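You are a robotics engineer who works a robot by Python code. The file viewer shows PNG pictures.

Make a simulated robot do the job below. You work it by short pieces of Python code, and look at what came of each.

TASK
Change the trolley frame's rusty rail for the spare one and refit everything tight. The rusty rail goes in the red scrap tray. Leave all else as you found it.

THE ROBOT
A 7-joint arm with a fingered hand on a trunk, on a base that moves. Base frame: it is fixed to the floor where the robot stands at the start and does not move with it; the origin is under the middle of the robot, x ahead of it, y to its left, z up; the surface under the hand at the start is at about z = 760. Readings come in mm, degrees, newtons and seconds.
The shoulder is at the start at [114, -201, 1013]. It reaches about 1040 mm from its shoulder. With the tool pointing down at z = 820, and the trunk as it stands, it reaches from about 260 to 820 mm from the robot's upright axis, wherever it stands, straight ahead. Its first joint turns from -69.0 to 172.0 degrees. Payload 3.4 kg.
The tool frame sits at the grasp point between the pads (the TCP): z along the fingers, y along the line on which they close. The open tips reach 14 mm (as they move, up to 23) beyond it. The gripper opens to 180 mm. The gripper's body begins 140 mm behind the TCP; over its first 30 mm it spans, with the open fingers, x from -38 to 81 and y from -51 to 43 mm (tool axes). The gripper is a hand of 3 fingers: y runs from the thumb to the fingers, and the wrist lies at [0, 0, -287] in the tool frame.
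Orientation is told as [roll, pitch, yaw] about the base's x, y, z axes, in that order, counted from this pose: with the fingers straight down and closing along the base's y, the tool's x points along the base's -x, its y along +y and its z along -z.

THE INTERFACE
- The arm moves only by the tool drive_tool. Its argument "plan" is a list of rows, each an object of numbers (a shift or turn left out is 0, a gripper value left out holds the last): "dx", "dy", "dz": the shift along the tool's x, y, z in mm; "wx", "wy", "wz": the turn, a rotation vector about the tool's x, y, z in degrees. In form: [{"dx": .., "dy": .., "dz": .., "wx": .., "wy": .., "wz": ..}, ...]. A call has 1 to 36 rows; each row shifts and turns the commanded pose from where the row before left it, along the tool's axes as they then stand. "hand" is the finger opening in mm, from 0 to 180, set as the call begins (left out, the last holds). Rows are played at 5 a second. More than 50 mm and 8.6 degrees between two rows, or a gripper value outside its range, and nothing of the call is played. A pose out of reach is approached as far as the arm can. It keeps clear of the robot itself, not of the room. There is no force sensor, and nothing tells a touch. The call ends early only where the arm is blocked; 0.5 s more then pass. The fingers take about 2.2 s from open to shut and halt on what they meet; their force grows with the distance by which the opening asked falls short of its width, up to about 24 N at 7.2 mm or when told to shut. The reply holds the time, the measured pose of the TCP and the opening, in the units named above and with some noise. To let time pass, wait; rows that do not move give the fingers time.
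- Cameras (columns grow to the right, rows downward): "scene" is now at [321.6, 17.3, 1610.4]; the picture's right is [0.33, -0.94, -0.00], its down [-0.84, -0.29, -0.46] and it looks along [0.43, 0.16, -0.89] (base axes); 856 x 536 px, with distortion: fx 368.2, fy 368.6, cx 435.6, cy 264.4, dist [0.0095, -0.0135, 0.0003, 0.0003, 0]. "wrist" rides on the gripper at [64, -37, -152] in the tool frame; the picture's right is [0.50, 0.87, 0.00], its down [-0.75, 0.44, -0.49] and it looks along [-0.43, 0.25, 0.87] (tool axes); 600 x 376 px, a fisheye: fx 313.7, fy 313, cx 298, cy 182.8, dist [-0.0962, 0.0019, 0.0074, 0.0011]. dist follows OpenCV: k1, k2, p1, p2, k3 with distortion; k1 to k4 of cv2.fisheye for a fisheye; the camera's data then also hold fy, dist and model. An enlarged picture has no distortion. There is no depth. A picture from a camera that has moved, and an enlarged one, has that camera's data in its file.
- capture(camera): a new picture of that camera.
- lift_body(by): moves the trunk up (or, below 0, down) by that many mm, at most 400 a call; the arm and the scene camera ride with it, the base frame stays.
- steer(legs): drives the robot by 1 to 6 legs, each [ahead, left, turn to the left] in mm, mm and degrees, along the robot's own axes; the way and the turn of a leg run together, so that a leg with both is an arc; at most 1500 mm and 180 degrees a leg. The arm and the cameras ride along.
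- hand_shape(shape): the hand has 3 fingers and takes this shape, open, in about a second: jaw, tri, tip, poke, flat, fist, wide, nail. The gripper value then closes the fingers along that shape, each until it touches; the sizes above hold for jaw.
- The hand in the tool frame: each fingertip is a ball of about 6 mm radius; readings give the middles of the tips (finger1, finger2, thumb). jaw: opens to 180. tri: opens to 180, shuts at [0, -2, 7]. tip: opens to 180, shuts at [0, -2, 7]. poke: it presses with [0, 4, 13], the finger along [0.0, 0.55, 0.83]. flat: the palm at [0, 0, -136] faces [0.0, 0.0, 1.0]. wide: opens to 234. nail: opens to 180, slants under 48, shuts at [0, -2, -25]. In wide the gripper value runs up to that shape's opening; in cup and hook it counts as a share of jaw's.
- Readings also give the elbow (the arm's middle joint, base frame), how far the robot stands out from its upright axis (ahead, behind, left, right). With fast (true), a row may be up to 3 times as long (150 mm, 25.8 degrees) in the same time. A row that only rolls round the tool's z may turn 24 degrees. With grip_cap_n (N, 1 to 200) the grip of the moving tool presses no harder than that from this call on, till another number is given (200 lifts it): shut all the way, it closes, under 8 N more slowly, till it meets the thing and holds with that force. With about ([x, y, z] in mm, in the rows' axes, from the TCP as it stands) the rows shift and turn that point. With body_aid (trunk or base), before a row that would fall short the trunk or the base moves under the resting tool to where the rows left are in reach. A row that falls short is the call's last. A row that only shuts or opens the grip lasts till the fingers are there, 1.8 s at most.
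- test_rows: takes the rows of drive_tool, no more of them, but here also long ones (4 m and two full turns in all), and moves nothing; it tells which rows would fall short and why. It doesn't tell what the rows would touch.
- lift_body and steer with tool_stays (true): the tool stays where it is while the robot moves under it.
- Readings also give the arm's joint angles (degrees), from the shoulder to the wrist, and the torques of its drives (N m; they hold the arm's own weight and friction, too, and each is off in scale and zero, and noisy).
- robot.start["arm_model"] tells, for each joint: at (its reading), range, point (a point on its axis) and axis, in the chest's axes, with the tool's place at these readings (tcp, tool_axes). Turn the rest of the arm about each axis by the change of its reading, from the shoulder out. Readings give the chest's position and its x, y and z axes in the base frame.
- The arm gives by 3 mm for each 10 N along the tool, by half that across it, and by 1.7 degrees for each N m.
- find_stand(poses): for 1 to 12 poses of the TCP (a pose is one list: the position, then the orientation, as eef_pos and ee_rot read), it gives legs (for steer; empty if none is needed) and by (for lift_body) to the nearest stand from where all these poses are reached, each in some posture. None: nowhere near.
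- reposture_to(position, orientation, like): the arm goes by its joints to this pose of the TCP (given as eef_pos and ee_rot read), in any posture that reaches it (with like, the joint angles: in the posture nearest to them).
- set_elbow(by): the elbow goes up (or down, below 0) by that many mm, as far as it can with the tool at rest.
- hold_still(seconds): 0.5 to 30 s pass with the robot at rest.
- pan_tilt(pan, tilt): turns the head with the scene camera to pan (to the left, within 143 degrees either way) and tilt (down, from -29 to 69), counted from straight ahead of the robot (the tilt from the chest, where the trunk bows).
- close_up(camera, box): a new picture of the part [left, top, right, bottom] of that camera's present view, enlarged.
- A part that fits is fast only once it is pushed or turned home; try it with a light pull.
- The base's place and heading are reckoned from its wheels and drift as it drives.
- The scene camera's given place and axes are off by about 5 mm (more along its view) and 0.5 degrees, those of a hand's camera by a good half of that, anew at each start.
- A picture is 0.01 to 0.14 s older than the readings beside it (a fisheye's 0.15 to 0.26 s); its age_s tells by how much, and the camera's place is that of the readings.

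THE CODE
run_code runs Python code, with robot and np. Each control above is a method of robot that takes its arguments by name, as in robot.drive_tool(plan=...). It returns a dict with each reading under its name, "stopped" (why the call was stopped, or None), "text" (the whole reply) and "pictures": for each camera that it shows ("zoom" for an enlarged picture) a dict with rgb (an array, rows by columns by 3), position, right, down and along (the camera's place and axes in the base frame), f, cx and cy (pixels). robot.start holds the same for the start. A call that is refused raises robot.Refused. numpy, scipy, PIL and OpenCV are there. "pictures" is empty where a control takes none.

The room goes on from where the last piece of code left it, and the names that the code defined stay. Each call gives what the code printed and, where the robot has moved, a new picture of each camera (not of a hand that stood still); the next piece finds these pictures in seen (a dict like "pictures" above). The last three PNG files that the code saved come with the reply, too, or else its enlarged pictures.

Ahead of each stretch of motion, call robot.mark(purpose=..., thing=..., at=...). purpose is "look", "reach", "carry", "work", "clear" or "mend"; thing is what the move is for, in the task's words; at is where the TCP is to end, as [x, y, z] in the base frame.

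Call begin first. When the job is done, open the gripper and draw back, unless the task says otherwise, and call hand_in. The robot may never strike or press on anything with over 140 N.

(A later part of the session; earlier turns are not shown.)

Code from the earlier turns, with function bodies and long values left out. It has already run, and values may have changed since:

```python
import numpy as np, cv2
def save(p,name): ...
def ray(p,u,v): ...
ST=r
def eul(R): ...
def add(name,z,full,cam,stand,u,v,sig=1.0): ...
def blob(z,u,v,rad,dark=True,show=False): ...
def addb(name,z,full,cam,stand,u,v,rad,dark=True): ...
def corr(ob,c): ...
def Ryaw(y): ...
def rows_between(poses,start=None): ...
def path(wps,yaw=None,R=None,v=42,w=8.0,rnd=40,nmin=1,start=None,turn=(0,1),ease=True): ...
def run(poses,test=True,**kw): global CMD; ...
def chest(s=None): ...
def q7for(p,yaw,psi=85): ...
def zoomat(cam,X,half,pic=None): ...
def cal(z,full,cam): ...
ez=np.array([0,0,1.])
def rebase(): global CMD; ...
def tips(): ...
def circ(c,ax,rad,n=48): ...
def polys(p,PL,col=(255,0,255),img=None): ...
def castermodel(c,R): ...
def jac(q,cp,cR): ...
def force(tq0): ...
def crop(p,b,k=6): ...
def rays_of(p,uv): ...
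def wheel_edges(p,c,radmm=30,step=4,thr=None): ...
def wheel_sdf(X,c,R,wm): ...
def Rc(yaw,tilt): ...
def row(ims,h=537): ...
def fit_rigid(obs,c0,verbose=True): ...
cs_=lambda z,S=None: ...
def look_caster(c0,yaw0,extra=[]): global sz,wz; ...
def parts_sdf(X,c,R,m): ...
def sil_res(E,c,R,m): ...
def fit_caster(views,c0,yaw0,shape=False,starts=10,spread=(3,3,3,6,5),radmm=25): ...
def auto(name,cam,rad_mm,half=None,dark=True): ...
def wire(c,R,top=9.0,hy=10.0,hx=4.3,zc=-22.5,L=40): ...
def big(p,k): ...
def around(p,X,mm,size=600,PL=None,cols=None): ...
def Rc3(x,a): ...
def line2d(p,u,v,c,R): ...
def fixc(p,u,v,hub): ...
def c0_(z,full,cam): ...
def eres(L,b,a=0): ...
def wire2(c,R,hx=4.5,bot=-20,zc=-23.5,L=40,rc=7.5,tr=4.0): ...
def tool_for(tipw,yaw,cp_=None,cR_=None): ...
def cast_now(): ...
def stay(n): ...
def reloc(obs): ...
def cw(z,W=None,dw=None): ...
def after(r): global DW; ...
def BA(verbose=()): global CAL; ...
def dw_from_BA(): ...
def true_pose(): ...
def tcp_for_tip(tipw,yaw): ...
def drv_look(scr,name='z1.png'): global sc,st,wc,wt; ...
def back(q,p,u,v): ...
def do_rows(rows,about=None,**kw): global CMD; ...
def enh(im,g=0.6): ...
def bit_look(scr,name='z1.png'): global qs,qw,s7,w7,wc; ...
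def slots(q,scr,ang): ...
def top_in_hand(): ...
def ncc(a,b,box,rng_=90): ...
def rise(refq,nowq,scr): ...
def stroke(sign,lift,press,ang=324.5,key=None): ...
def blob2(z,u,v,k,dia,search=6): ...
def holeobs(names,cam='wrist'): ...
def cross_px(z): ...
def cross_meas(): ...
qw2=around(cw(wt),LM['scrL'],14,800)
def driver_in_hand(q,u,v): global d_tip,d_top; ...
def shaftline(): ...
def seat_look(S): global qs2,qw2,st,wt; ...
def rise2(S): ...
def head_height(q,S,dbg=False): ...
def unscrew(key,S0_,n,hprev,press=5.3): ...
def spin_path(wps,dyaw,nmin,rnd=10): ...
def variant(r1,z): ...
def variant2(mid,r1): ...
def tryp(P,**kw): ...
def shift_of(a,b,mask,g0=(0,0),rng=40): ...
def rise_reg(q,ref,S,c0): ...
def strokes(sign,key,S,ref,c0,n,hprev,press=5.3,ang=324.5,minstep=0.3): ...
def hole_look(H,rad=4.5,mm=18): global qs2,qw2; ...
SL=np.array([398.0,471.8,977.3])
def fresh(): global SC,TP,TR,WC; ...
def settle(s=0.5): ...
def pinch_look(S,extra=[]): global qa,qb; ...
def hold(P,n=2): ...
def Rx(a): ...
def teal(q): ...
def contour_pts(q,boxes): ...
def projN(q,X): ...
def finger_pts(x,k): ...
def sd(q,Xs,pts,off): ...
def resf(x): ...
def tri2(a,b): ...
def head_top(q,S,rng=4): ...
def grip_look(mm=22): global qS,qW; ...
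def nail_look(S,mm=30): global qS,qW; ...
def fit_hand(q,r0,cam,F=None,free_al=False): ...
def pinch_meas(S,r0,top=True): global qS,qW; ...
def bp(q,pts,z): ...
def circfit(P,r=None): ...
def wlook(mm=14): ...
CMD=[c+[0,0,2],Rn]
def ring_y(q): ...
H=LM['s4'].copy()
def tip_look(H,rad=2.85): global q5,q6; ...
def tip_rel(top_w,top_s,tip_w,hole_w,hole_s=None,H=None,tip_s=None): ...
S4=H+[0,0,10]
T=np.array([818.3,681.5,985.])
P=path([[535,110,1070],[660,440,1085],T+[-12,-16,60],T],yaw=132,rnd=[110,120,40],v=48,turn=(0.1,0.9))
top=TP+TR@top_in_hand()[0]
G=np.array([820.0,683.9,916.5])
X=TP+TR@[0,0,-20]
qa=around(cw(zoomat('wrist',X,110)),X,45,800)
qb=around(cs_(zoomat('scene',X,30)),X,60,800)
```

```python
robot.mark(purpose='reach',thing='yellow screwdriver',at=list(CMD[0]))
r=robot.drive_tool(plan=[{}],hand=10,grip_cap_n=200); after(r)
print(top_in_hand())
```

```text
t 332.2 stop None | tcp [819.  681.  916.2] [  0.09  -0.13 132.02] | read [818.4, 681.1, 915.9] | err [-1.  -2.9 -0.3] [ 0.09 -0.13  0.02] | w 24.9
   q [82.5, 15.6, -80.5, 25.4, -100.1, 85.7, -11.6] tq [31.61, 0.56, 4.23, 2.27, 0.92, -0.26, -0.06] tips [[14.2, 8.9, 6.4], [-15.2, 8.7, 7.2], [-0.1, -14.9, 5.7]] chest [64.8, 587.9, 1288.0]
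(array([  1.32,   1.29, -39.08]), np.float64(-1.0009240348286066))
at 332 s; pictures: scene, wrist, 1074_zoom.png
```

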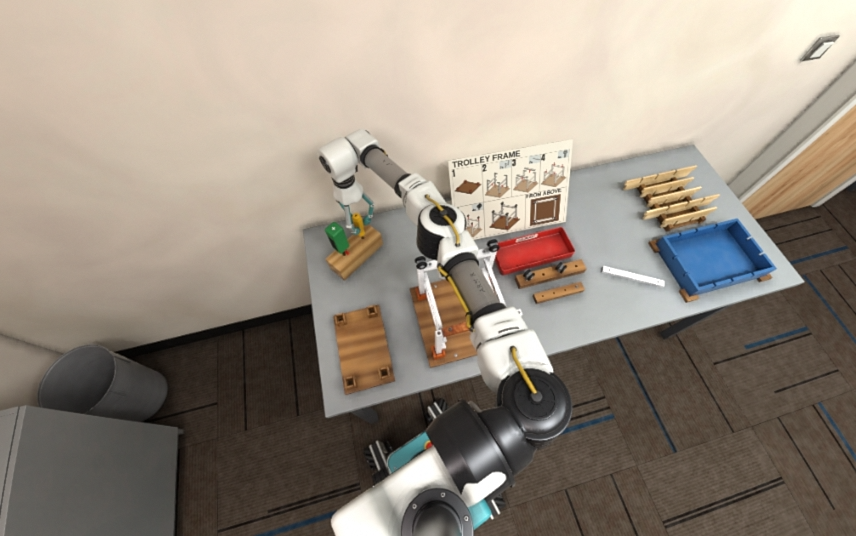

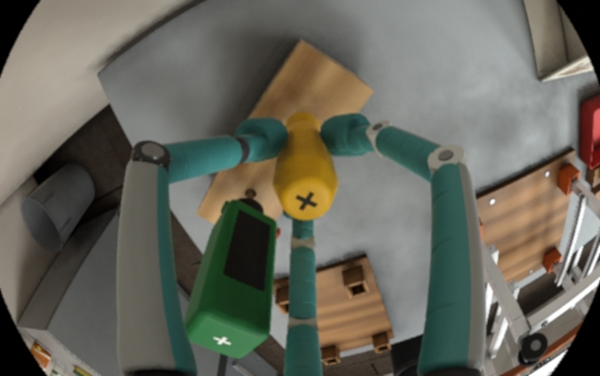

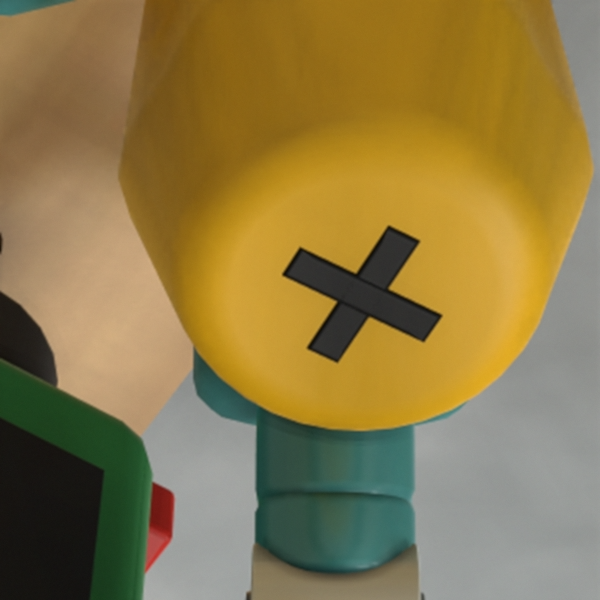

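```python
d_top=np.array([1.0,1.0,-39.0]); d_tip=np.array([-1.,4.,152.])
Hh=SL+[0,0,14]-Ryaw(38)@d_tip
P1=path([[820,683.9,1010],[790,648,1110],[690,528,1176],[605,425,1178],[440,462,1176],Hh+[0,0,22],Hh],yaw=38,v=45,w=8,rnd=[30,50,50,50,30,12],turn=(0.15,0.9))
P1=hold(P1,2); print(len(P1),Hh,tryp(P1[:36]))
robot.mark(purpose='carry',thing='yellow screwdriver to the left screw',at=list(Hh))
r=run(P1)
print(top_in_hand())
seat_look(SL)
```

```text
20 [ 399.67  468.03 1143.3 ] every row is in reach
fingertips at the last pose, as now bent (base frame): [[381.0, 465.0, 1137.0], [404.0, 483.0, 1137.0], [407.0, 455.0, 1138.0]]
t 337.1 stop None | tcp [ 398.85  465.86 1141.84] [ 0.21  0.09 37.68] | read [397.6, 464.2, 1144.5] | err [-0.82 -2.17 -1.46] [ 0.21  0.09 -0.32] | w 25.1
   q [110.1, 72.3, -84.2, 134.4, -68.7, 102.9, 137.9] tq [12.35, -4.2, 5.77, -2.84, 0.82, -0.19, -0.14] tips [[14.1, 9.0, 6.7], [-15.2, 9.2, 5.9], [-0.1, -14.9, 5.7]] chest [62.6, 584.9, 1290.9]
(array([  1.11,   1.86, -39.2 ]), np.float64(-1.1544910004907762))
at 337 s; pictures: scene, wrist, z1.png
```

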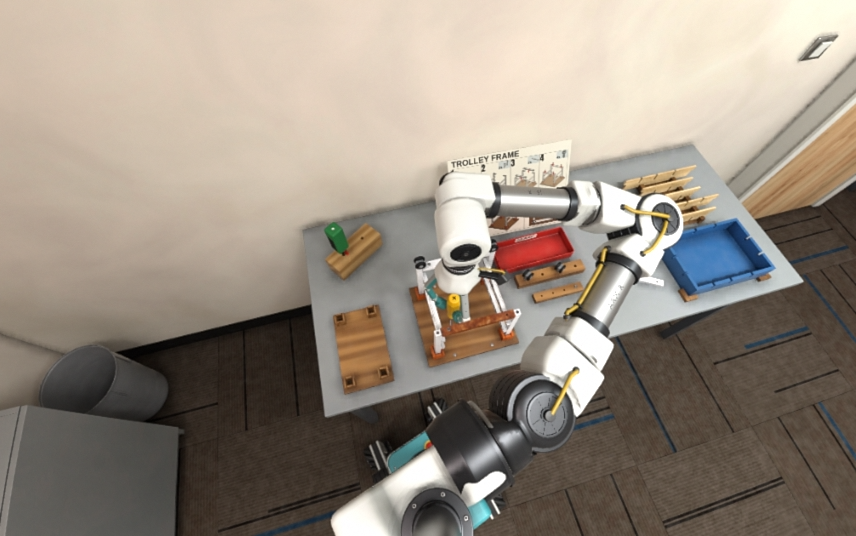

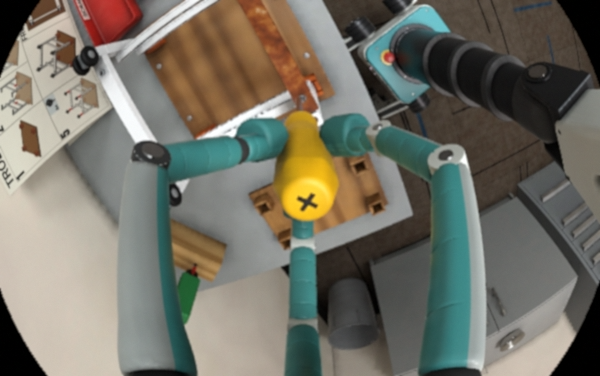

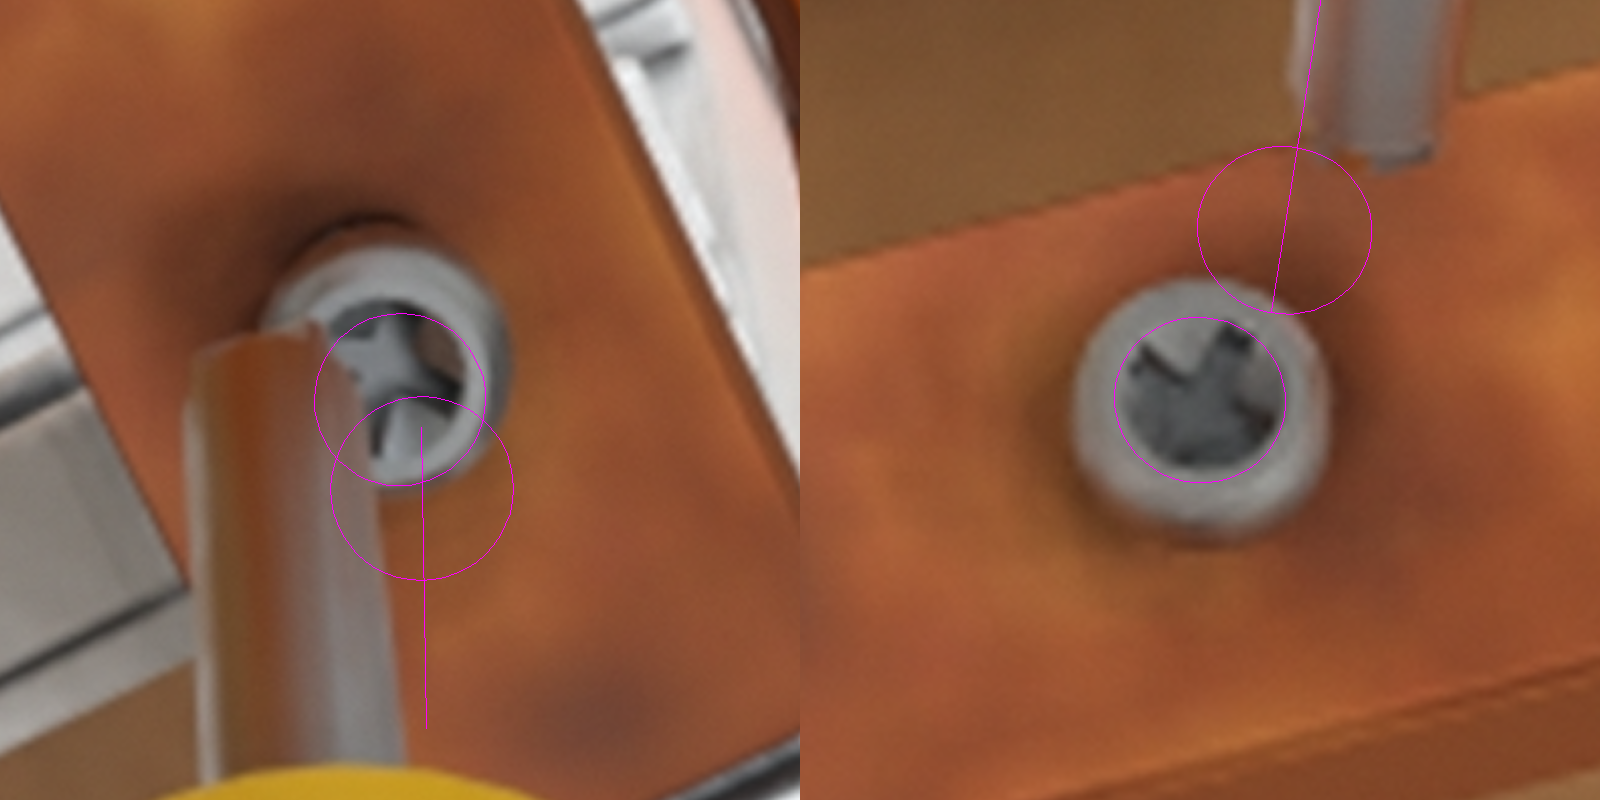

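```python
print(driver_in_hand(qw2,275,422))
save(np.hstack([polys(q,shaftline()+[circ(SL,ez,3)]) for q in (qw2,qs2)]),'z1.png')
hw=head_top(qw2,SL,2); hs=head_top(qs2,SL,1.5); print(hw,hs,tri2(ray(qw2,*hw),ray(qs2,*hs)))
print(tri2(ray(qw2,275,422),ray(qs2,578,72)))
```

```text
top [  1.11   1.87 -39.2 ] tip [ -1.5   -1.61 151.8 ]
[400.51 465.8  990.03]
[384.29 377.14] [404.29 394.29] (array([398.51, 471.33, 975.71]), [np.float64(0.19550031191417985), np.float64(0.1955003119142614)])
(array([ 400.44,  465.48, 1001.1 ]), [np.float64(0.3869924443024966), np.float64(0.38699244430236934)])
at 337 s; pictures: z1.png
```

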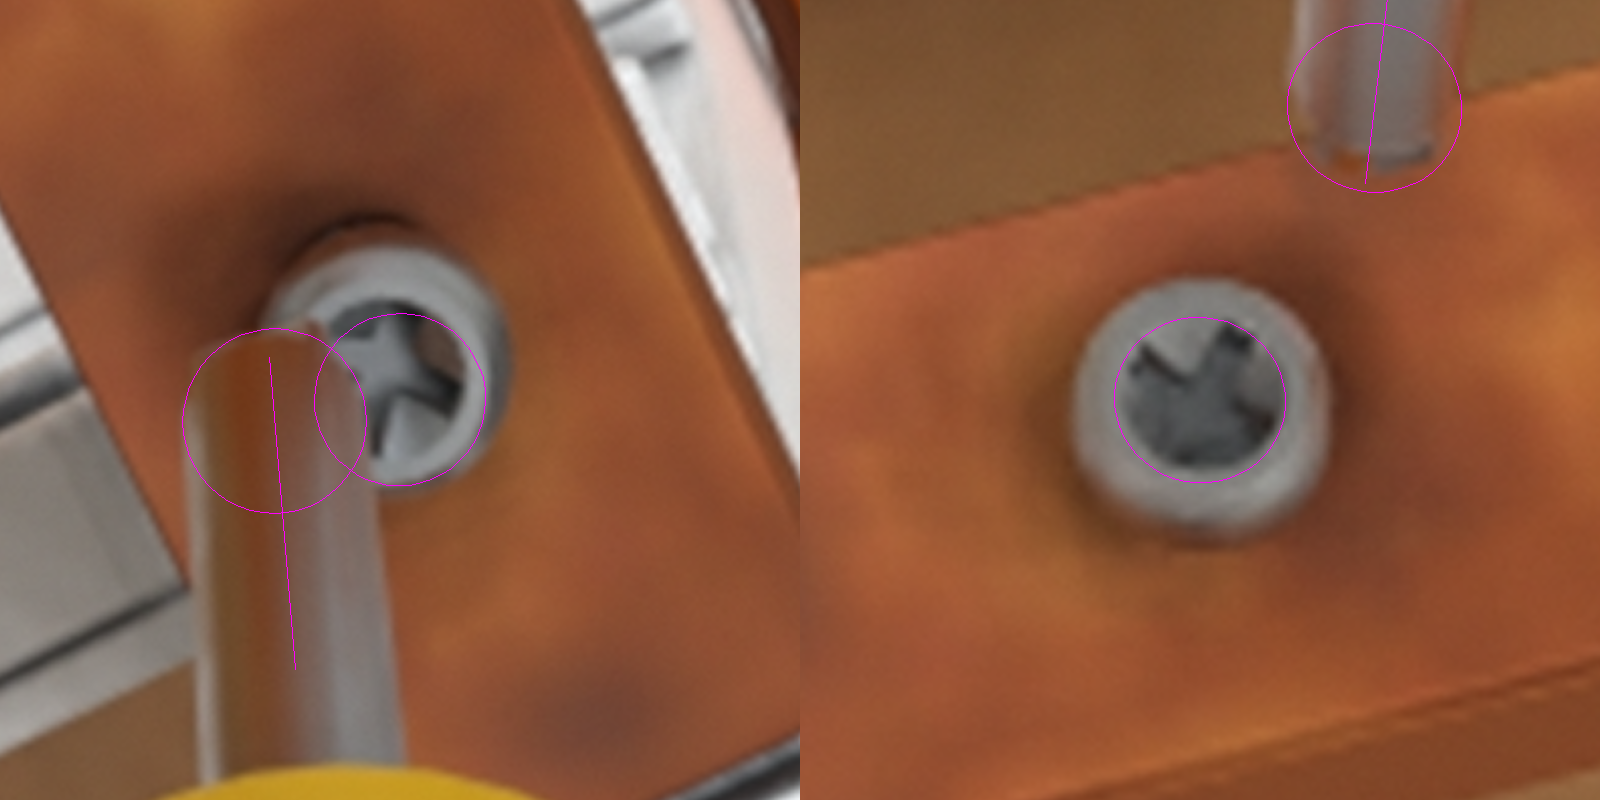

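```python
G=CMD[0]+[-2.0,5.8,-11.5]
robot.mark(purpose='reach',thing='left screw',at=list(G))
r=run(hold(path([CMD[0]+[-2.0,5.8,-5],G],v=6,rnd=3),3))
TQ0=np.array(ST['joint torques']); seat_look(SL); print(TP+TR@d_tip)
```

```text
t 338.5 stop None | tcp [ 396.31  473.96 1131.57] [ 0.21  0.15 37.69] | read [396.1, 472.8, 1132.6] | err [-1.36  0.13 -0.23] [ 0.21  0.15 -0.31] | w 25.1
   q [108.8, 71.1, -84.8, 135.1, -70.0, 101.4, 139.4] tq [12.92, -3.5, 5.95, -2.17, 0.95, -0.13, -0.1] tips [[14.1, 9.0, 6.7], [-15.2, 9.2, 5.9], [-0.1, -14.9, 5.7]] chest [62.7, 585.0, 1290.9]
[397.85 473.8  979.76]
at 339 s; pictures: scene, wrist, z1.png
```

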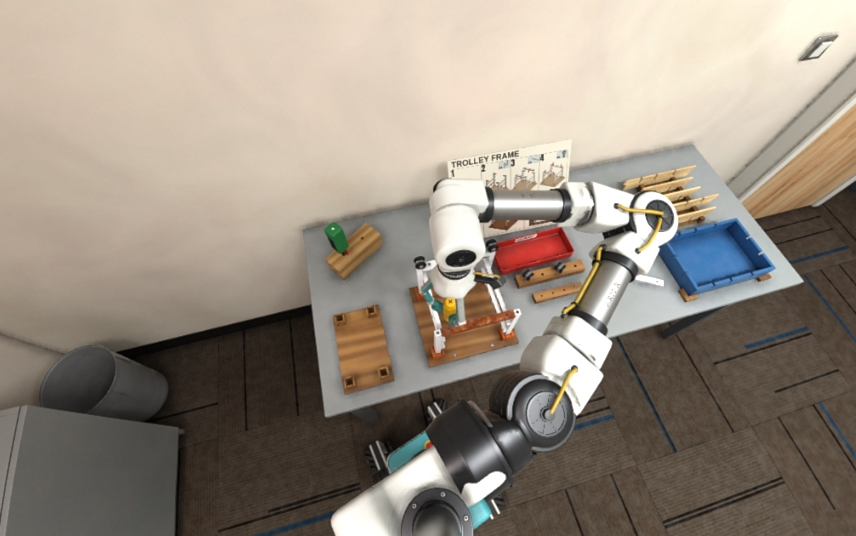

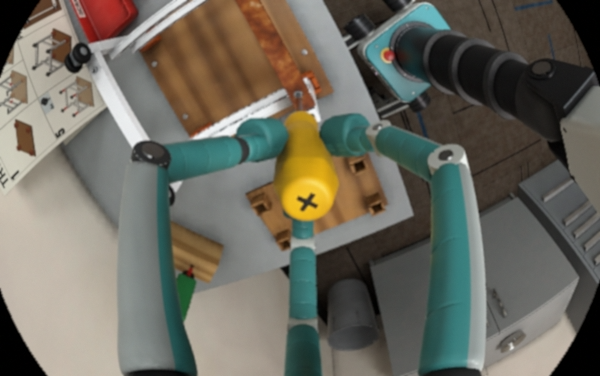

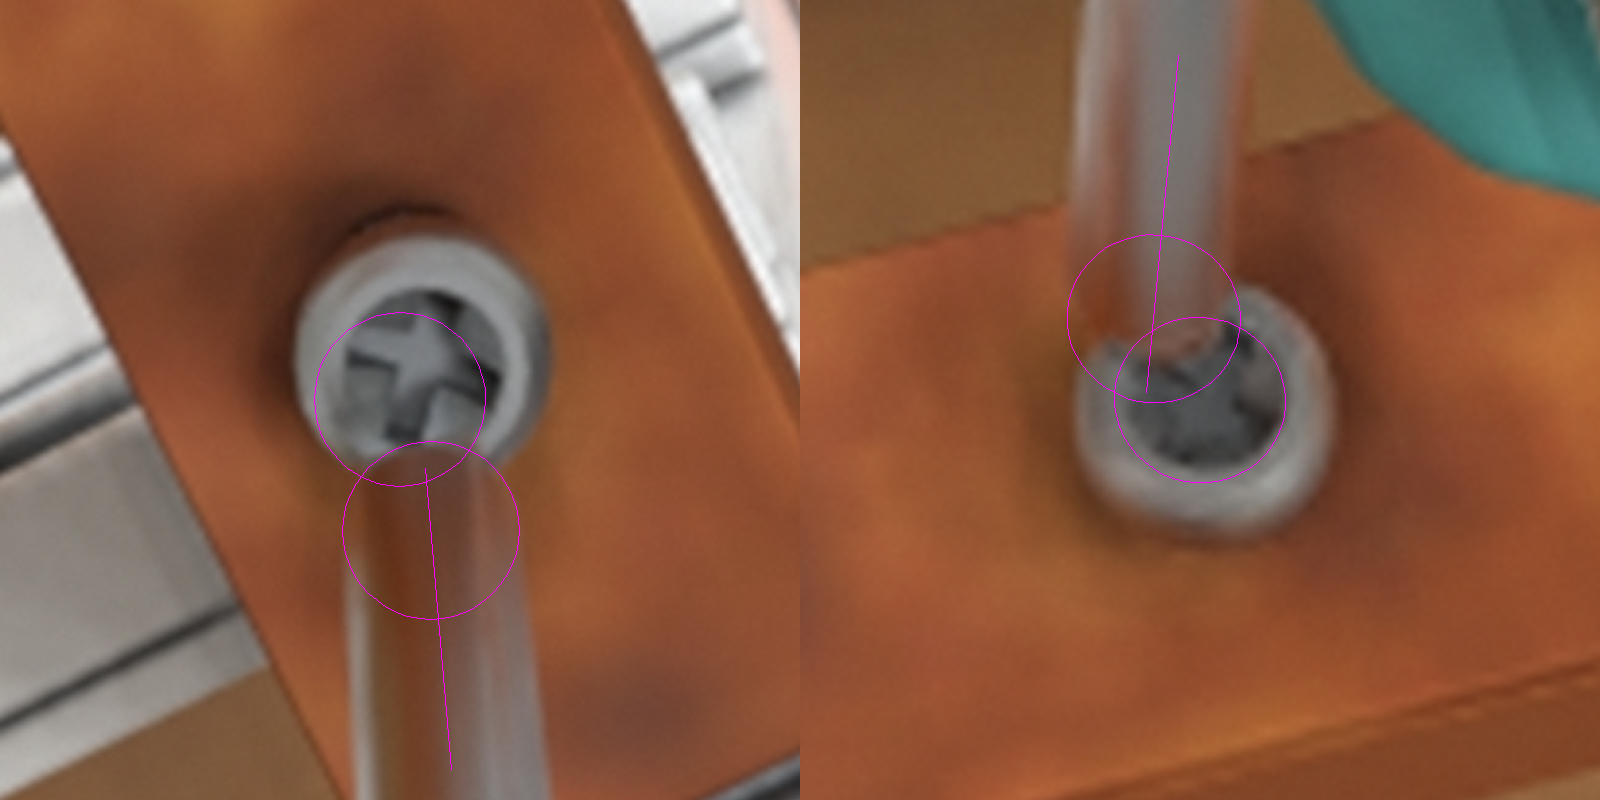

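```python
hw=head_top(qw2,SL,2); hs=head_top(qs2,SL,1.5); Hs=tri2(ray(qw2,*hw),ray(qs2,*hs)); print(hw,hs,Hs)
E=tri2(ray(qw2,431,533),ray(qs2,352,282)); print(E, E[0]-Hs[0], TR@(d_tip-d_top)/191*8.6)
```

```text
[425.71 368.57] [407.14 394.29] (array([397.19, 471.26, 978.67]), [np.float64(0.6444936662810001), np.float64(0.6444936662810417)])
(array([397.87, 473.61, 990.79]), [np.float64(0.4174322911260878), np.float64(0.4174322911261203)]) [ 0.68  2.36 12.12] [ 0.15 -0.04 -8.6 ]
at 339 s; pictures: none, as the robot has not moved
```

```python
G=CMD[0]+[-0.7,-2.2,-2.0]
robot.mark(purpose='reach',thing='left screw',at=list(G))
r=run(hold(path([G],v=3,nmin=2),3))
seat_look(SL); print(TP+TR@d_tip,force(TQ0))
```

```text
t 339.6 stop None | tcp [ 396.42  472.13 1129.31] [ 0.12  0.06 37.7 ] | read [395.3, 471.0, 1131.4] | err [-0.55  0.5  -0.49] [ 0.12  0.06 -0.3 ] | w 26.5
   q [108.7, 71.7, -84.8, 135.5, -70.2, 101.3, 139.2] tq [12.74, -3.71, 5.8, -2.47, 0.89, -0.09, -0.09] tips [[12.3, 8.8, 5.7], [-15.8, 8.4, 6.7], [-0.3, -16.1, 6.0]] chest [62.6, 585.0, 1290.9]
[398.28 471.94 977.51] [ 0.24 -0.14 -0.11]
at 340 s; pictures: scene, wrist, z1.png
```

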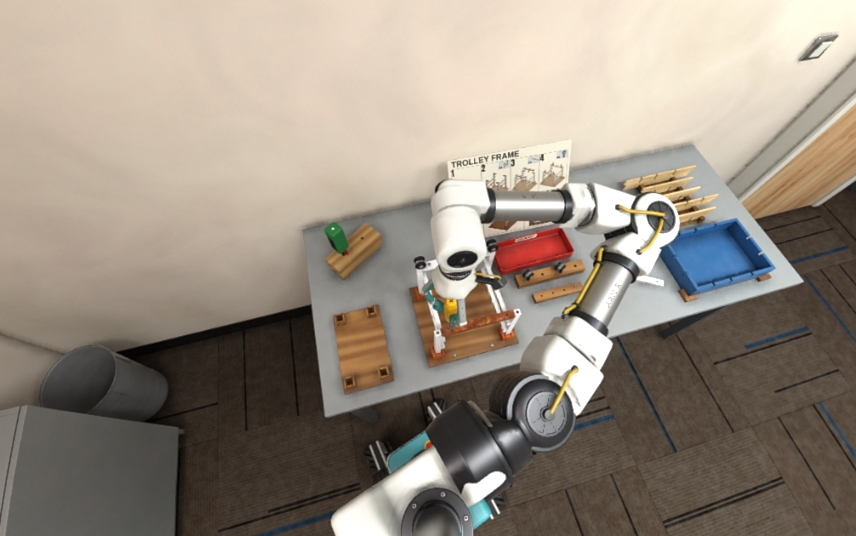

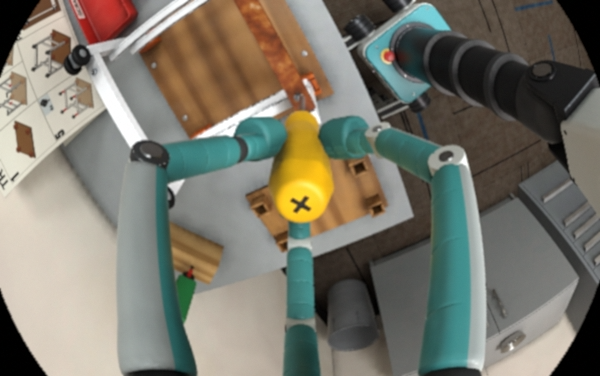

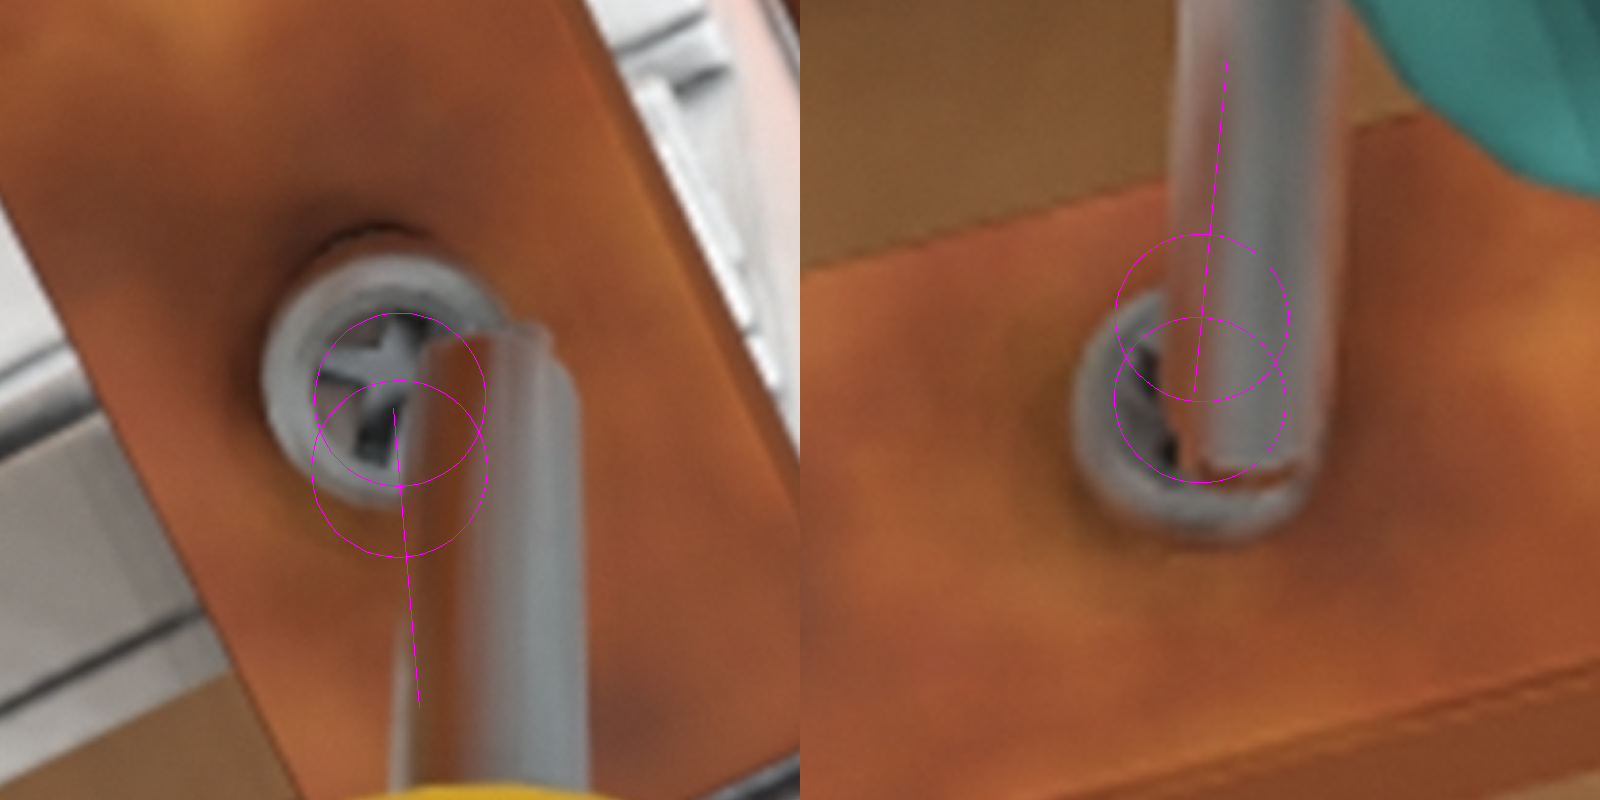

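```python
print(driver_in_hand(qw2,492,418))
save(np.hstack([polys(q,shaftline()+[circ(SL,ez,3)]) for q in (qw2,qs2)]),'z1.png')
print(tri2(ray(qw2,492,418),ray(qs2,448,400)), tri2(ray(qw2,392,385),ray(qs2,402,394)))
```

```text
top [ -1.6    0.16 -38.8 ] tip [  1.8    0.47 152.2 ]
[394.39 471.56 977.12]
(array([394.38, 471.16, 987.83]), [np.float64(0.016552027436939228), np.float64(0.016552027436902608)]) (array([398.27, 471.48, 976.57]), [np.float64(0.19541487477957264), np.float64(0.19541487477955477)])
at 340 s; pictures: z1.png
```

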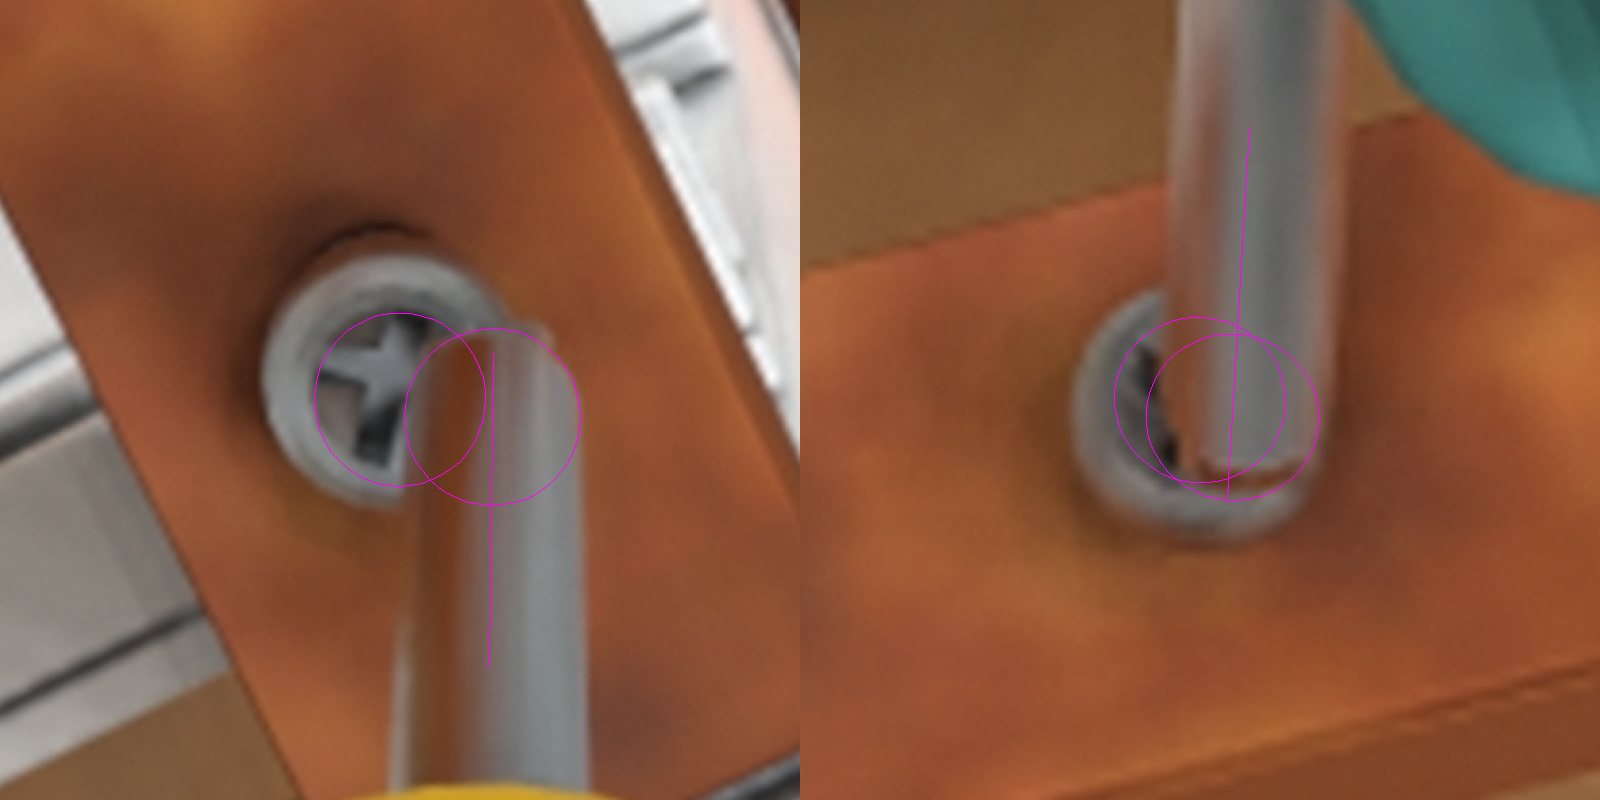

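```python
G=CMD[0]+[3.8,0.2,0.5]
robot.mark(purpose='reach',thing='left screw',at=list(G))
r=run(hold(path([G],v=3,nmin=2),3))
print(top_in_hand())
seat_look(SL); print(TP+TR@d_tip,force(TQ0))
```

```text
t 340.7 stop None | tcp [ 400.36  472.15 1131.2 ] [ 0.2   0.02 37.71] | read [397.5, 470.2, 1131.2] | err [-0.41  0.32  0.9 ] [ 0.2   0.02 -0.29] | w 27.0
   q [108.6, 71.6, -84.8, 134.8, -70.3, 101.5, 138.6] tq [12.98, -3.85, 5.99, -2.4, 0.91, -0.15, -0.07] tips [[13.7, 7.8, 5.5], [-15.2, 8.3, 6.5], [-0.3, -16.1, 6.0]] chest [62.6, 585.0, 1290.9]
(array([ -1.1 ,   0.1 , -38.99]), np.float64(1.9039645556512885))
[398.28 471.8  979.01] [0.23 0.07 0.31]
at 341 s; pictures: scene, wrist, z1.png
```

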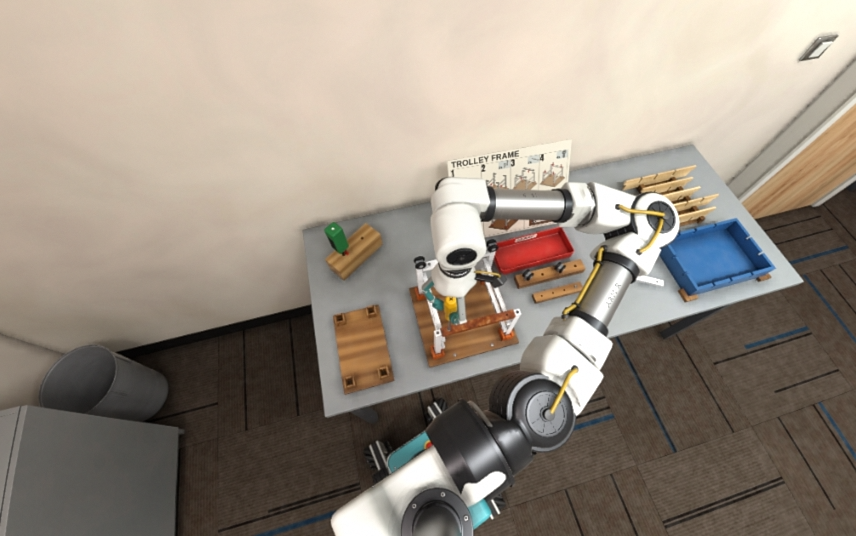

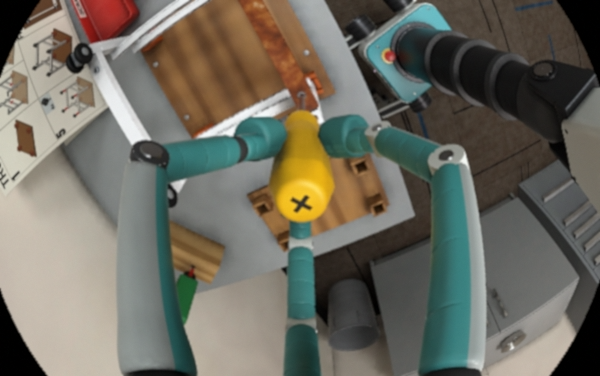

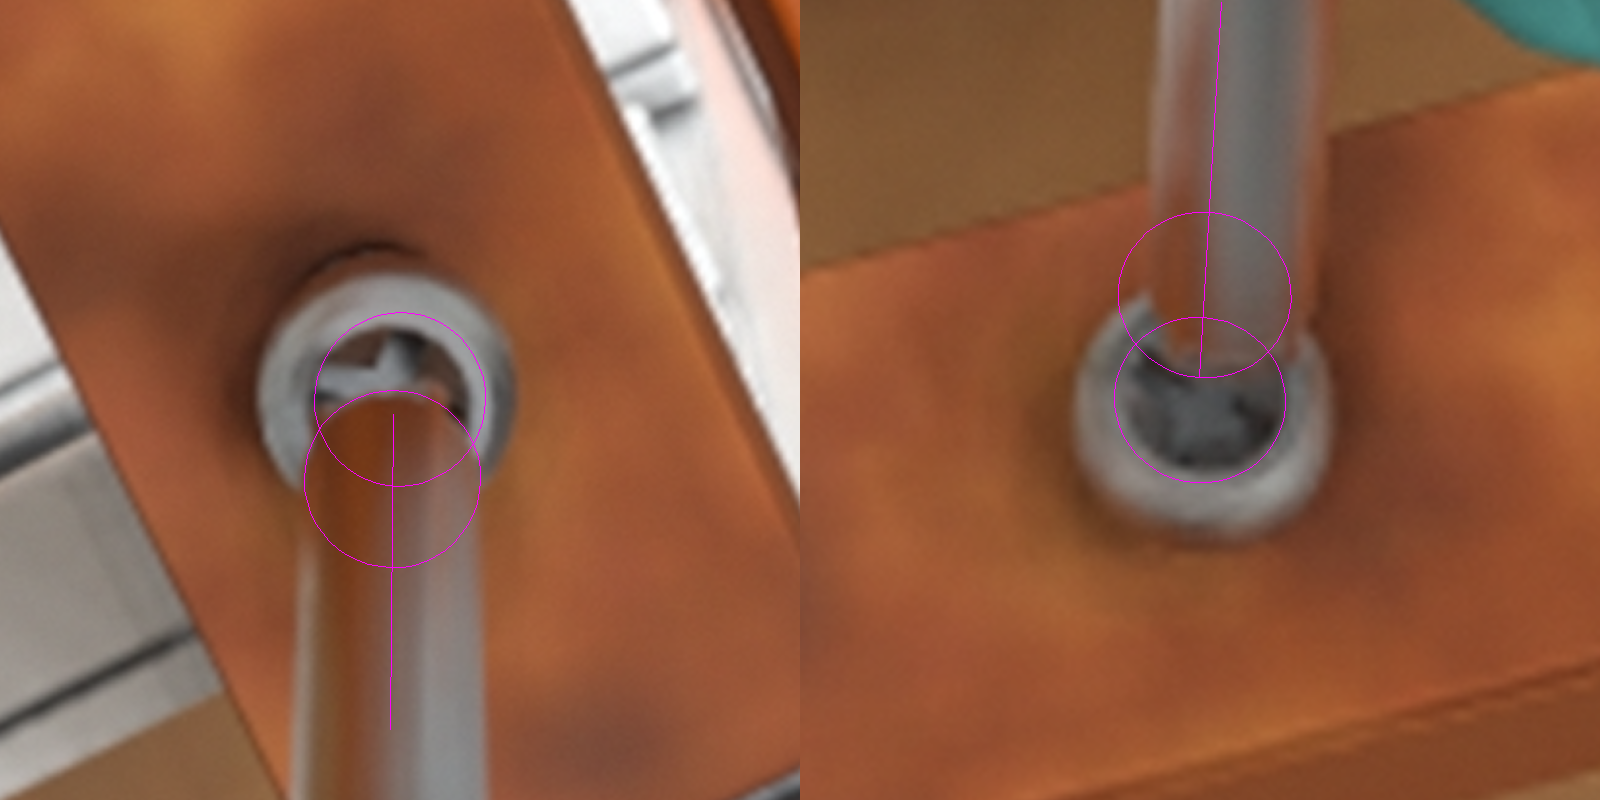

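```python
Hs=tri2(ray(qw2,388,402),ray(qs2,404,394)); E=tri2(ray(qw2,393,481),ray(qs2,433,275)); print(Hs,E,E[0]-Hs[0]+TR@(d_tip-d_top)/191*8.6)
print(driver_in_hand(qw2,393,481))
```

```text
(array([398.33, 471.65, 977.23]), [np.float64(0.12557827042431835), np.float64(0.12557827042437963)]) (array([398.08, 471.11, 990.74]), [np.float64(0.13221430825566236), np.float64(0.1322143082555884)]) [-0.4  -0.61  4.92]
top [ -1.09   0.1  -39.01] tip [  1.77   0.48 151.99]
[398.29 471.83 979.22]
at 341 s; pictures: 1109_zoom.png
```

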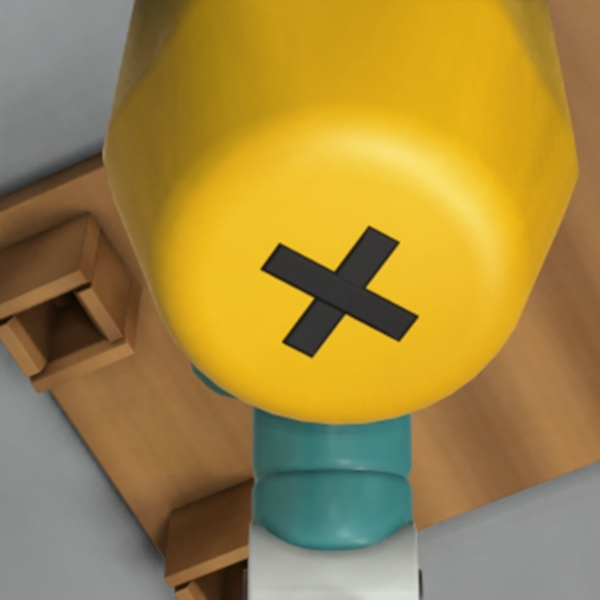

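```python
TQ0=np.array(ST['joint torques'])
G=CMD[0]+[0.2,0.3,-10.0]
robot.mark(purpose='work',thing='left screw',at=list(G))
r=run(hold(path([G],v=3.5),2))
print(top_in_hand())
seat_look(SL); print(TP+TR@d_tip,force(TQ0))
```

```text
t 342.3 stop None | tcp [ 401.15  472.61 1127.23] [ 0.18 -0.19 37.62] | read [399.7, 471.5, 1126.7] | err [0.17 0.48 6.93] [ 0.18 -0.19 -0.38] | w 26.9
   q [107.9, 71.9, -85.0, 135.1, -71.1, 101.0, 138.4] tq [8.87, -2.9, 2.91, -0.69, -0.06, -0.23, -0.14] tips [[14.6, 7.6, 5.8], [-14.5, 7.6, 5.1], [0.4, -17.4, 5.6]] chest [60.0, 584.9, 1291.0]
(array([  1.15,  -1.07, -40.77]), np.float64(-1.6570444835339833))
[399.56 472.59 975.24] [  0.21   0.26 -14.19]
at 342 s; pictures: scene, wrist, z1.png
```

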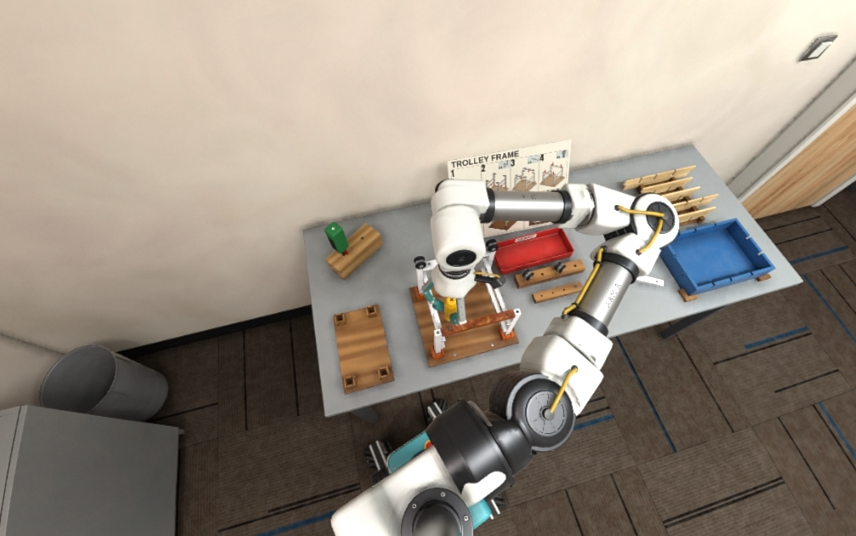

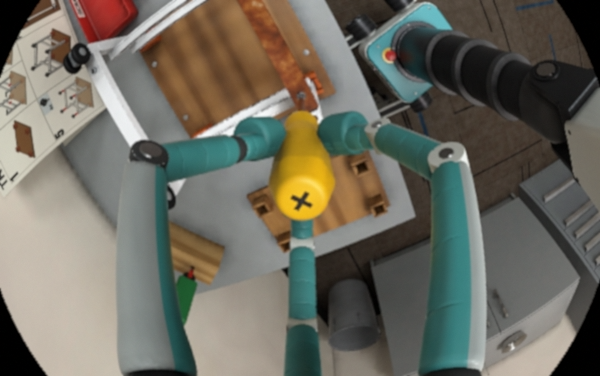

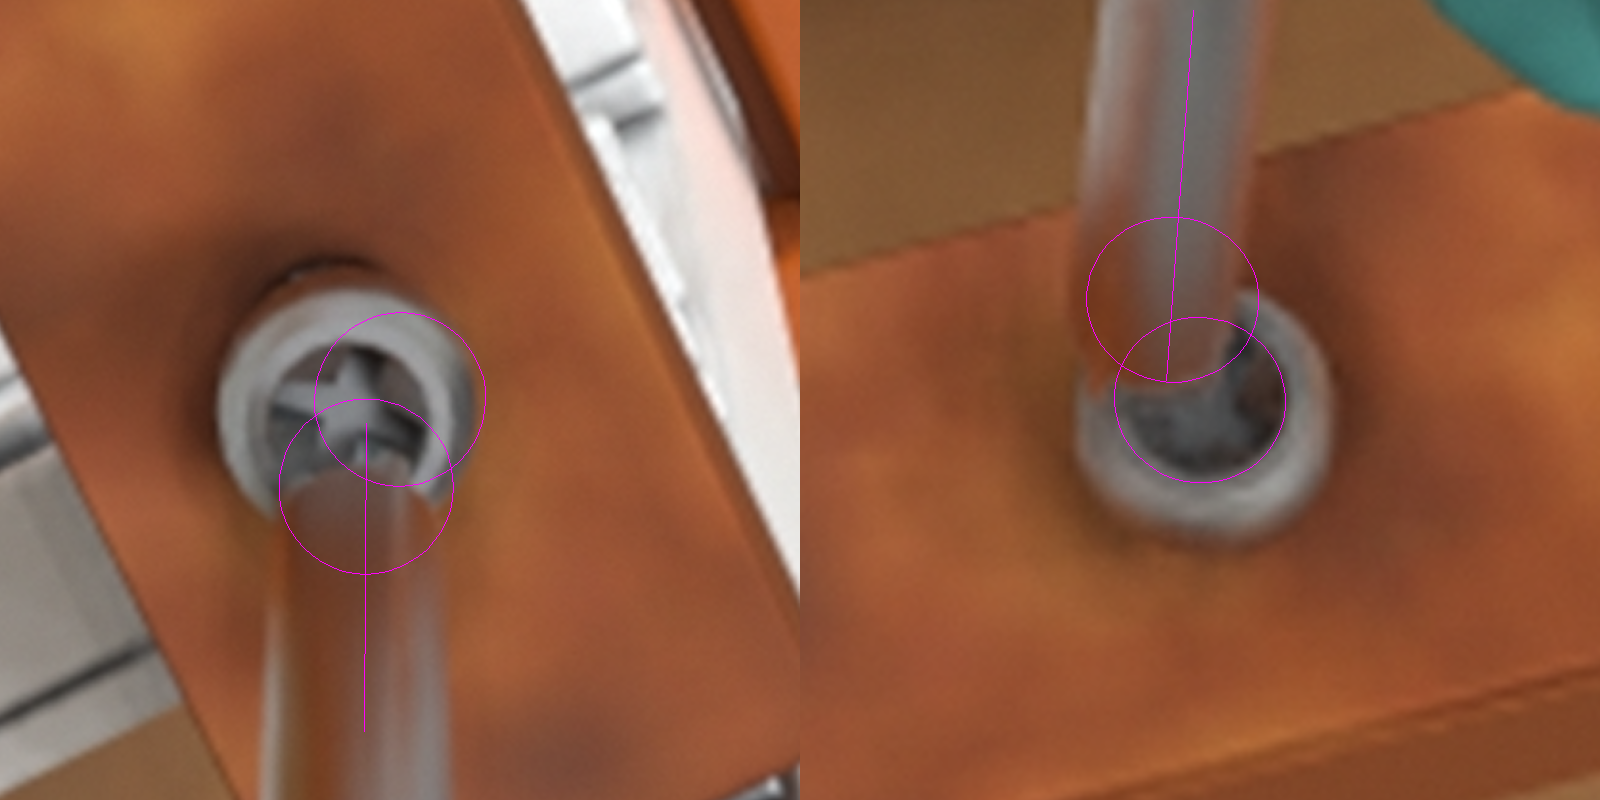

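```python
Hs=tri2(ray(qw2,348,421),ray(qs2,406,400)); E=tri2(ray(qw2,357,552),ray(qs2,355,310)); print(Hs,E,E[0]-Hs[0])
print(driver_in_hand(qw2,357,552))
X=SL+[0,0,6]
qa=around(cw(zoomat('wrist',X,12)),X,10,800); qb=around(cs_(zoomat('scene',X,12)),X,10,800)
save(np.hstack([enh(qa['rgb'],.8),enh(qb['rgb'],.8)]),'z1.png')
X=TP+TR@[0,0,-10]
qa=around(cw(zoomat('wrist',X,110)),X,45,800); qb=around(cs_(zoomat('scene',X,40)),X,60,800)
save(np.hstack([qa['rgb'],qb['rgb']]),'z2.png')
```

```text
(array([399.48, 471.86, 974.63]), [np.float64(0.8439837300900014), np.float64(0.8439837300899536)]) (array([399.99, 473.89, 984.33]), [np.float64(0.8981039045248852), np.float64(0.8981039045249616)]) [0.51 2.03 9.69]
top [  1.15  -1.07 -40.78] tip [ -0.09   1.17 150.22]
[400.61 474.27 977.02]
at 342 s; pictures: z1.png, z2.png
```

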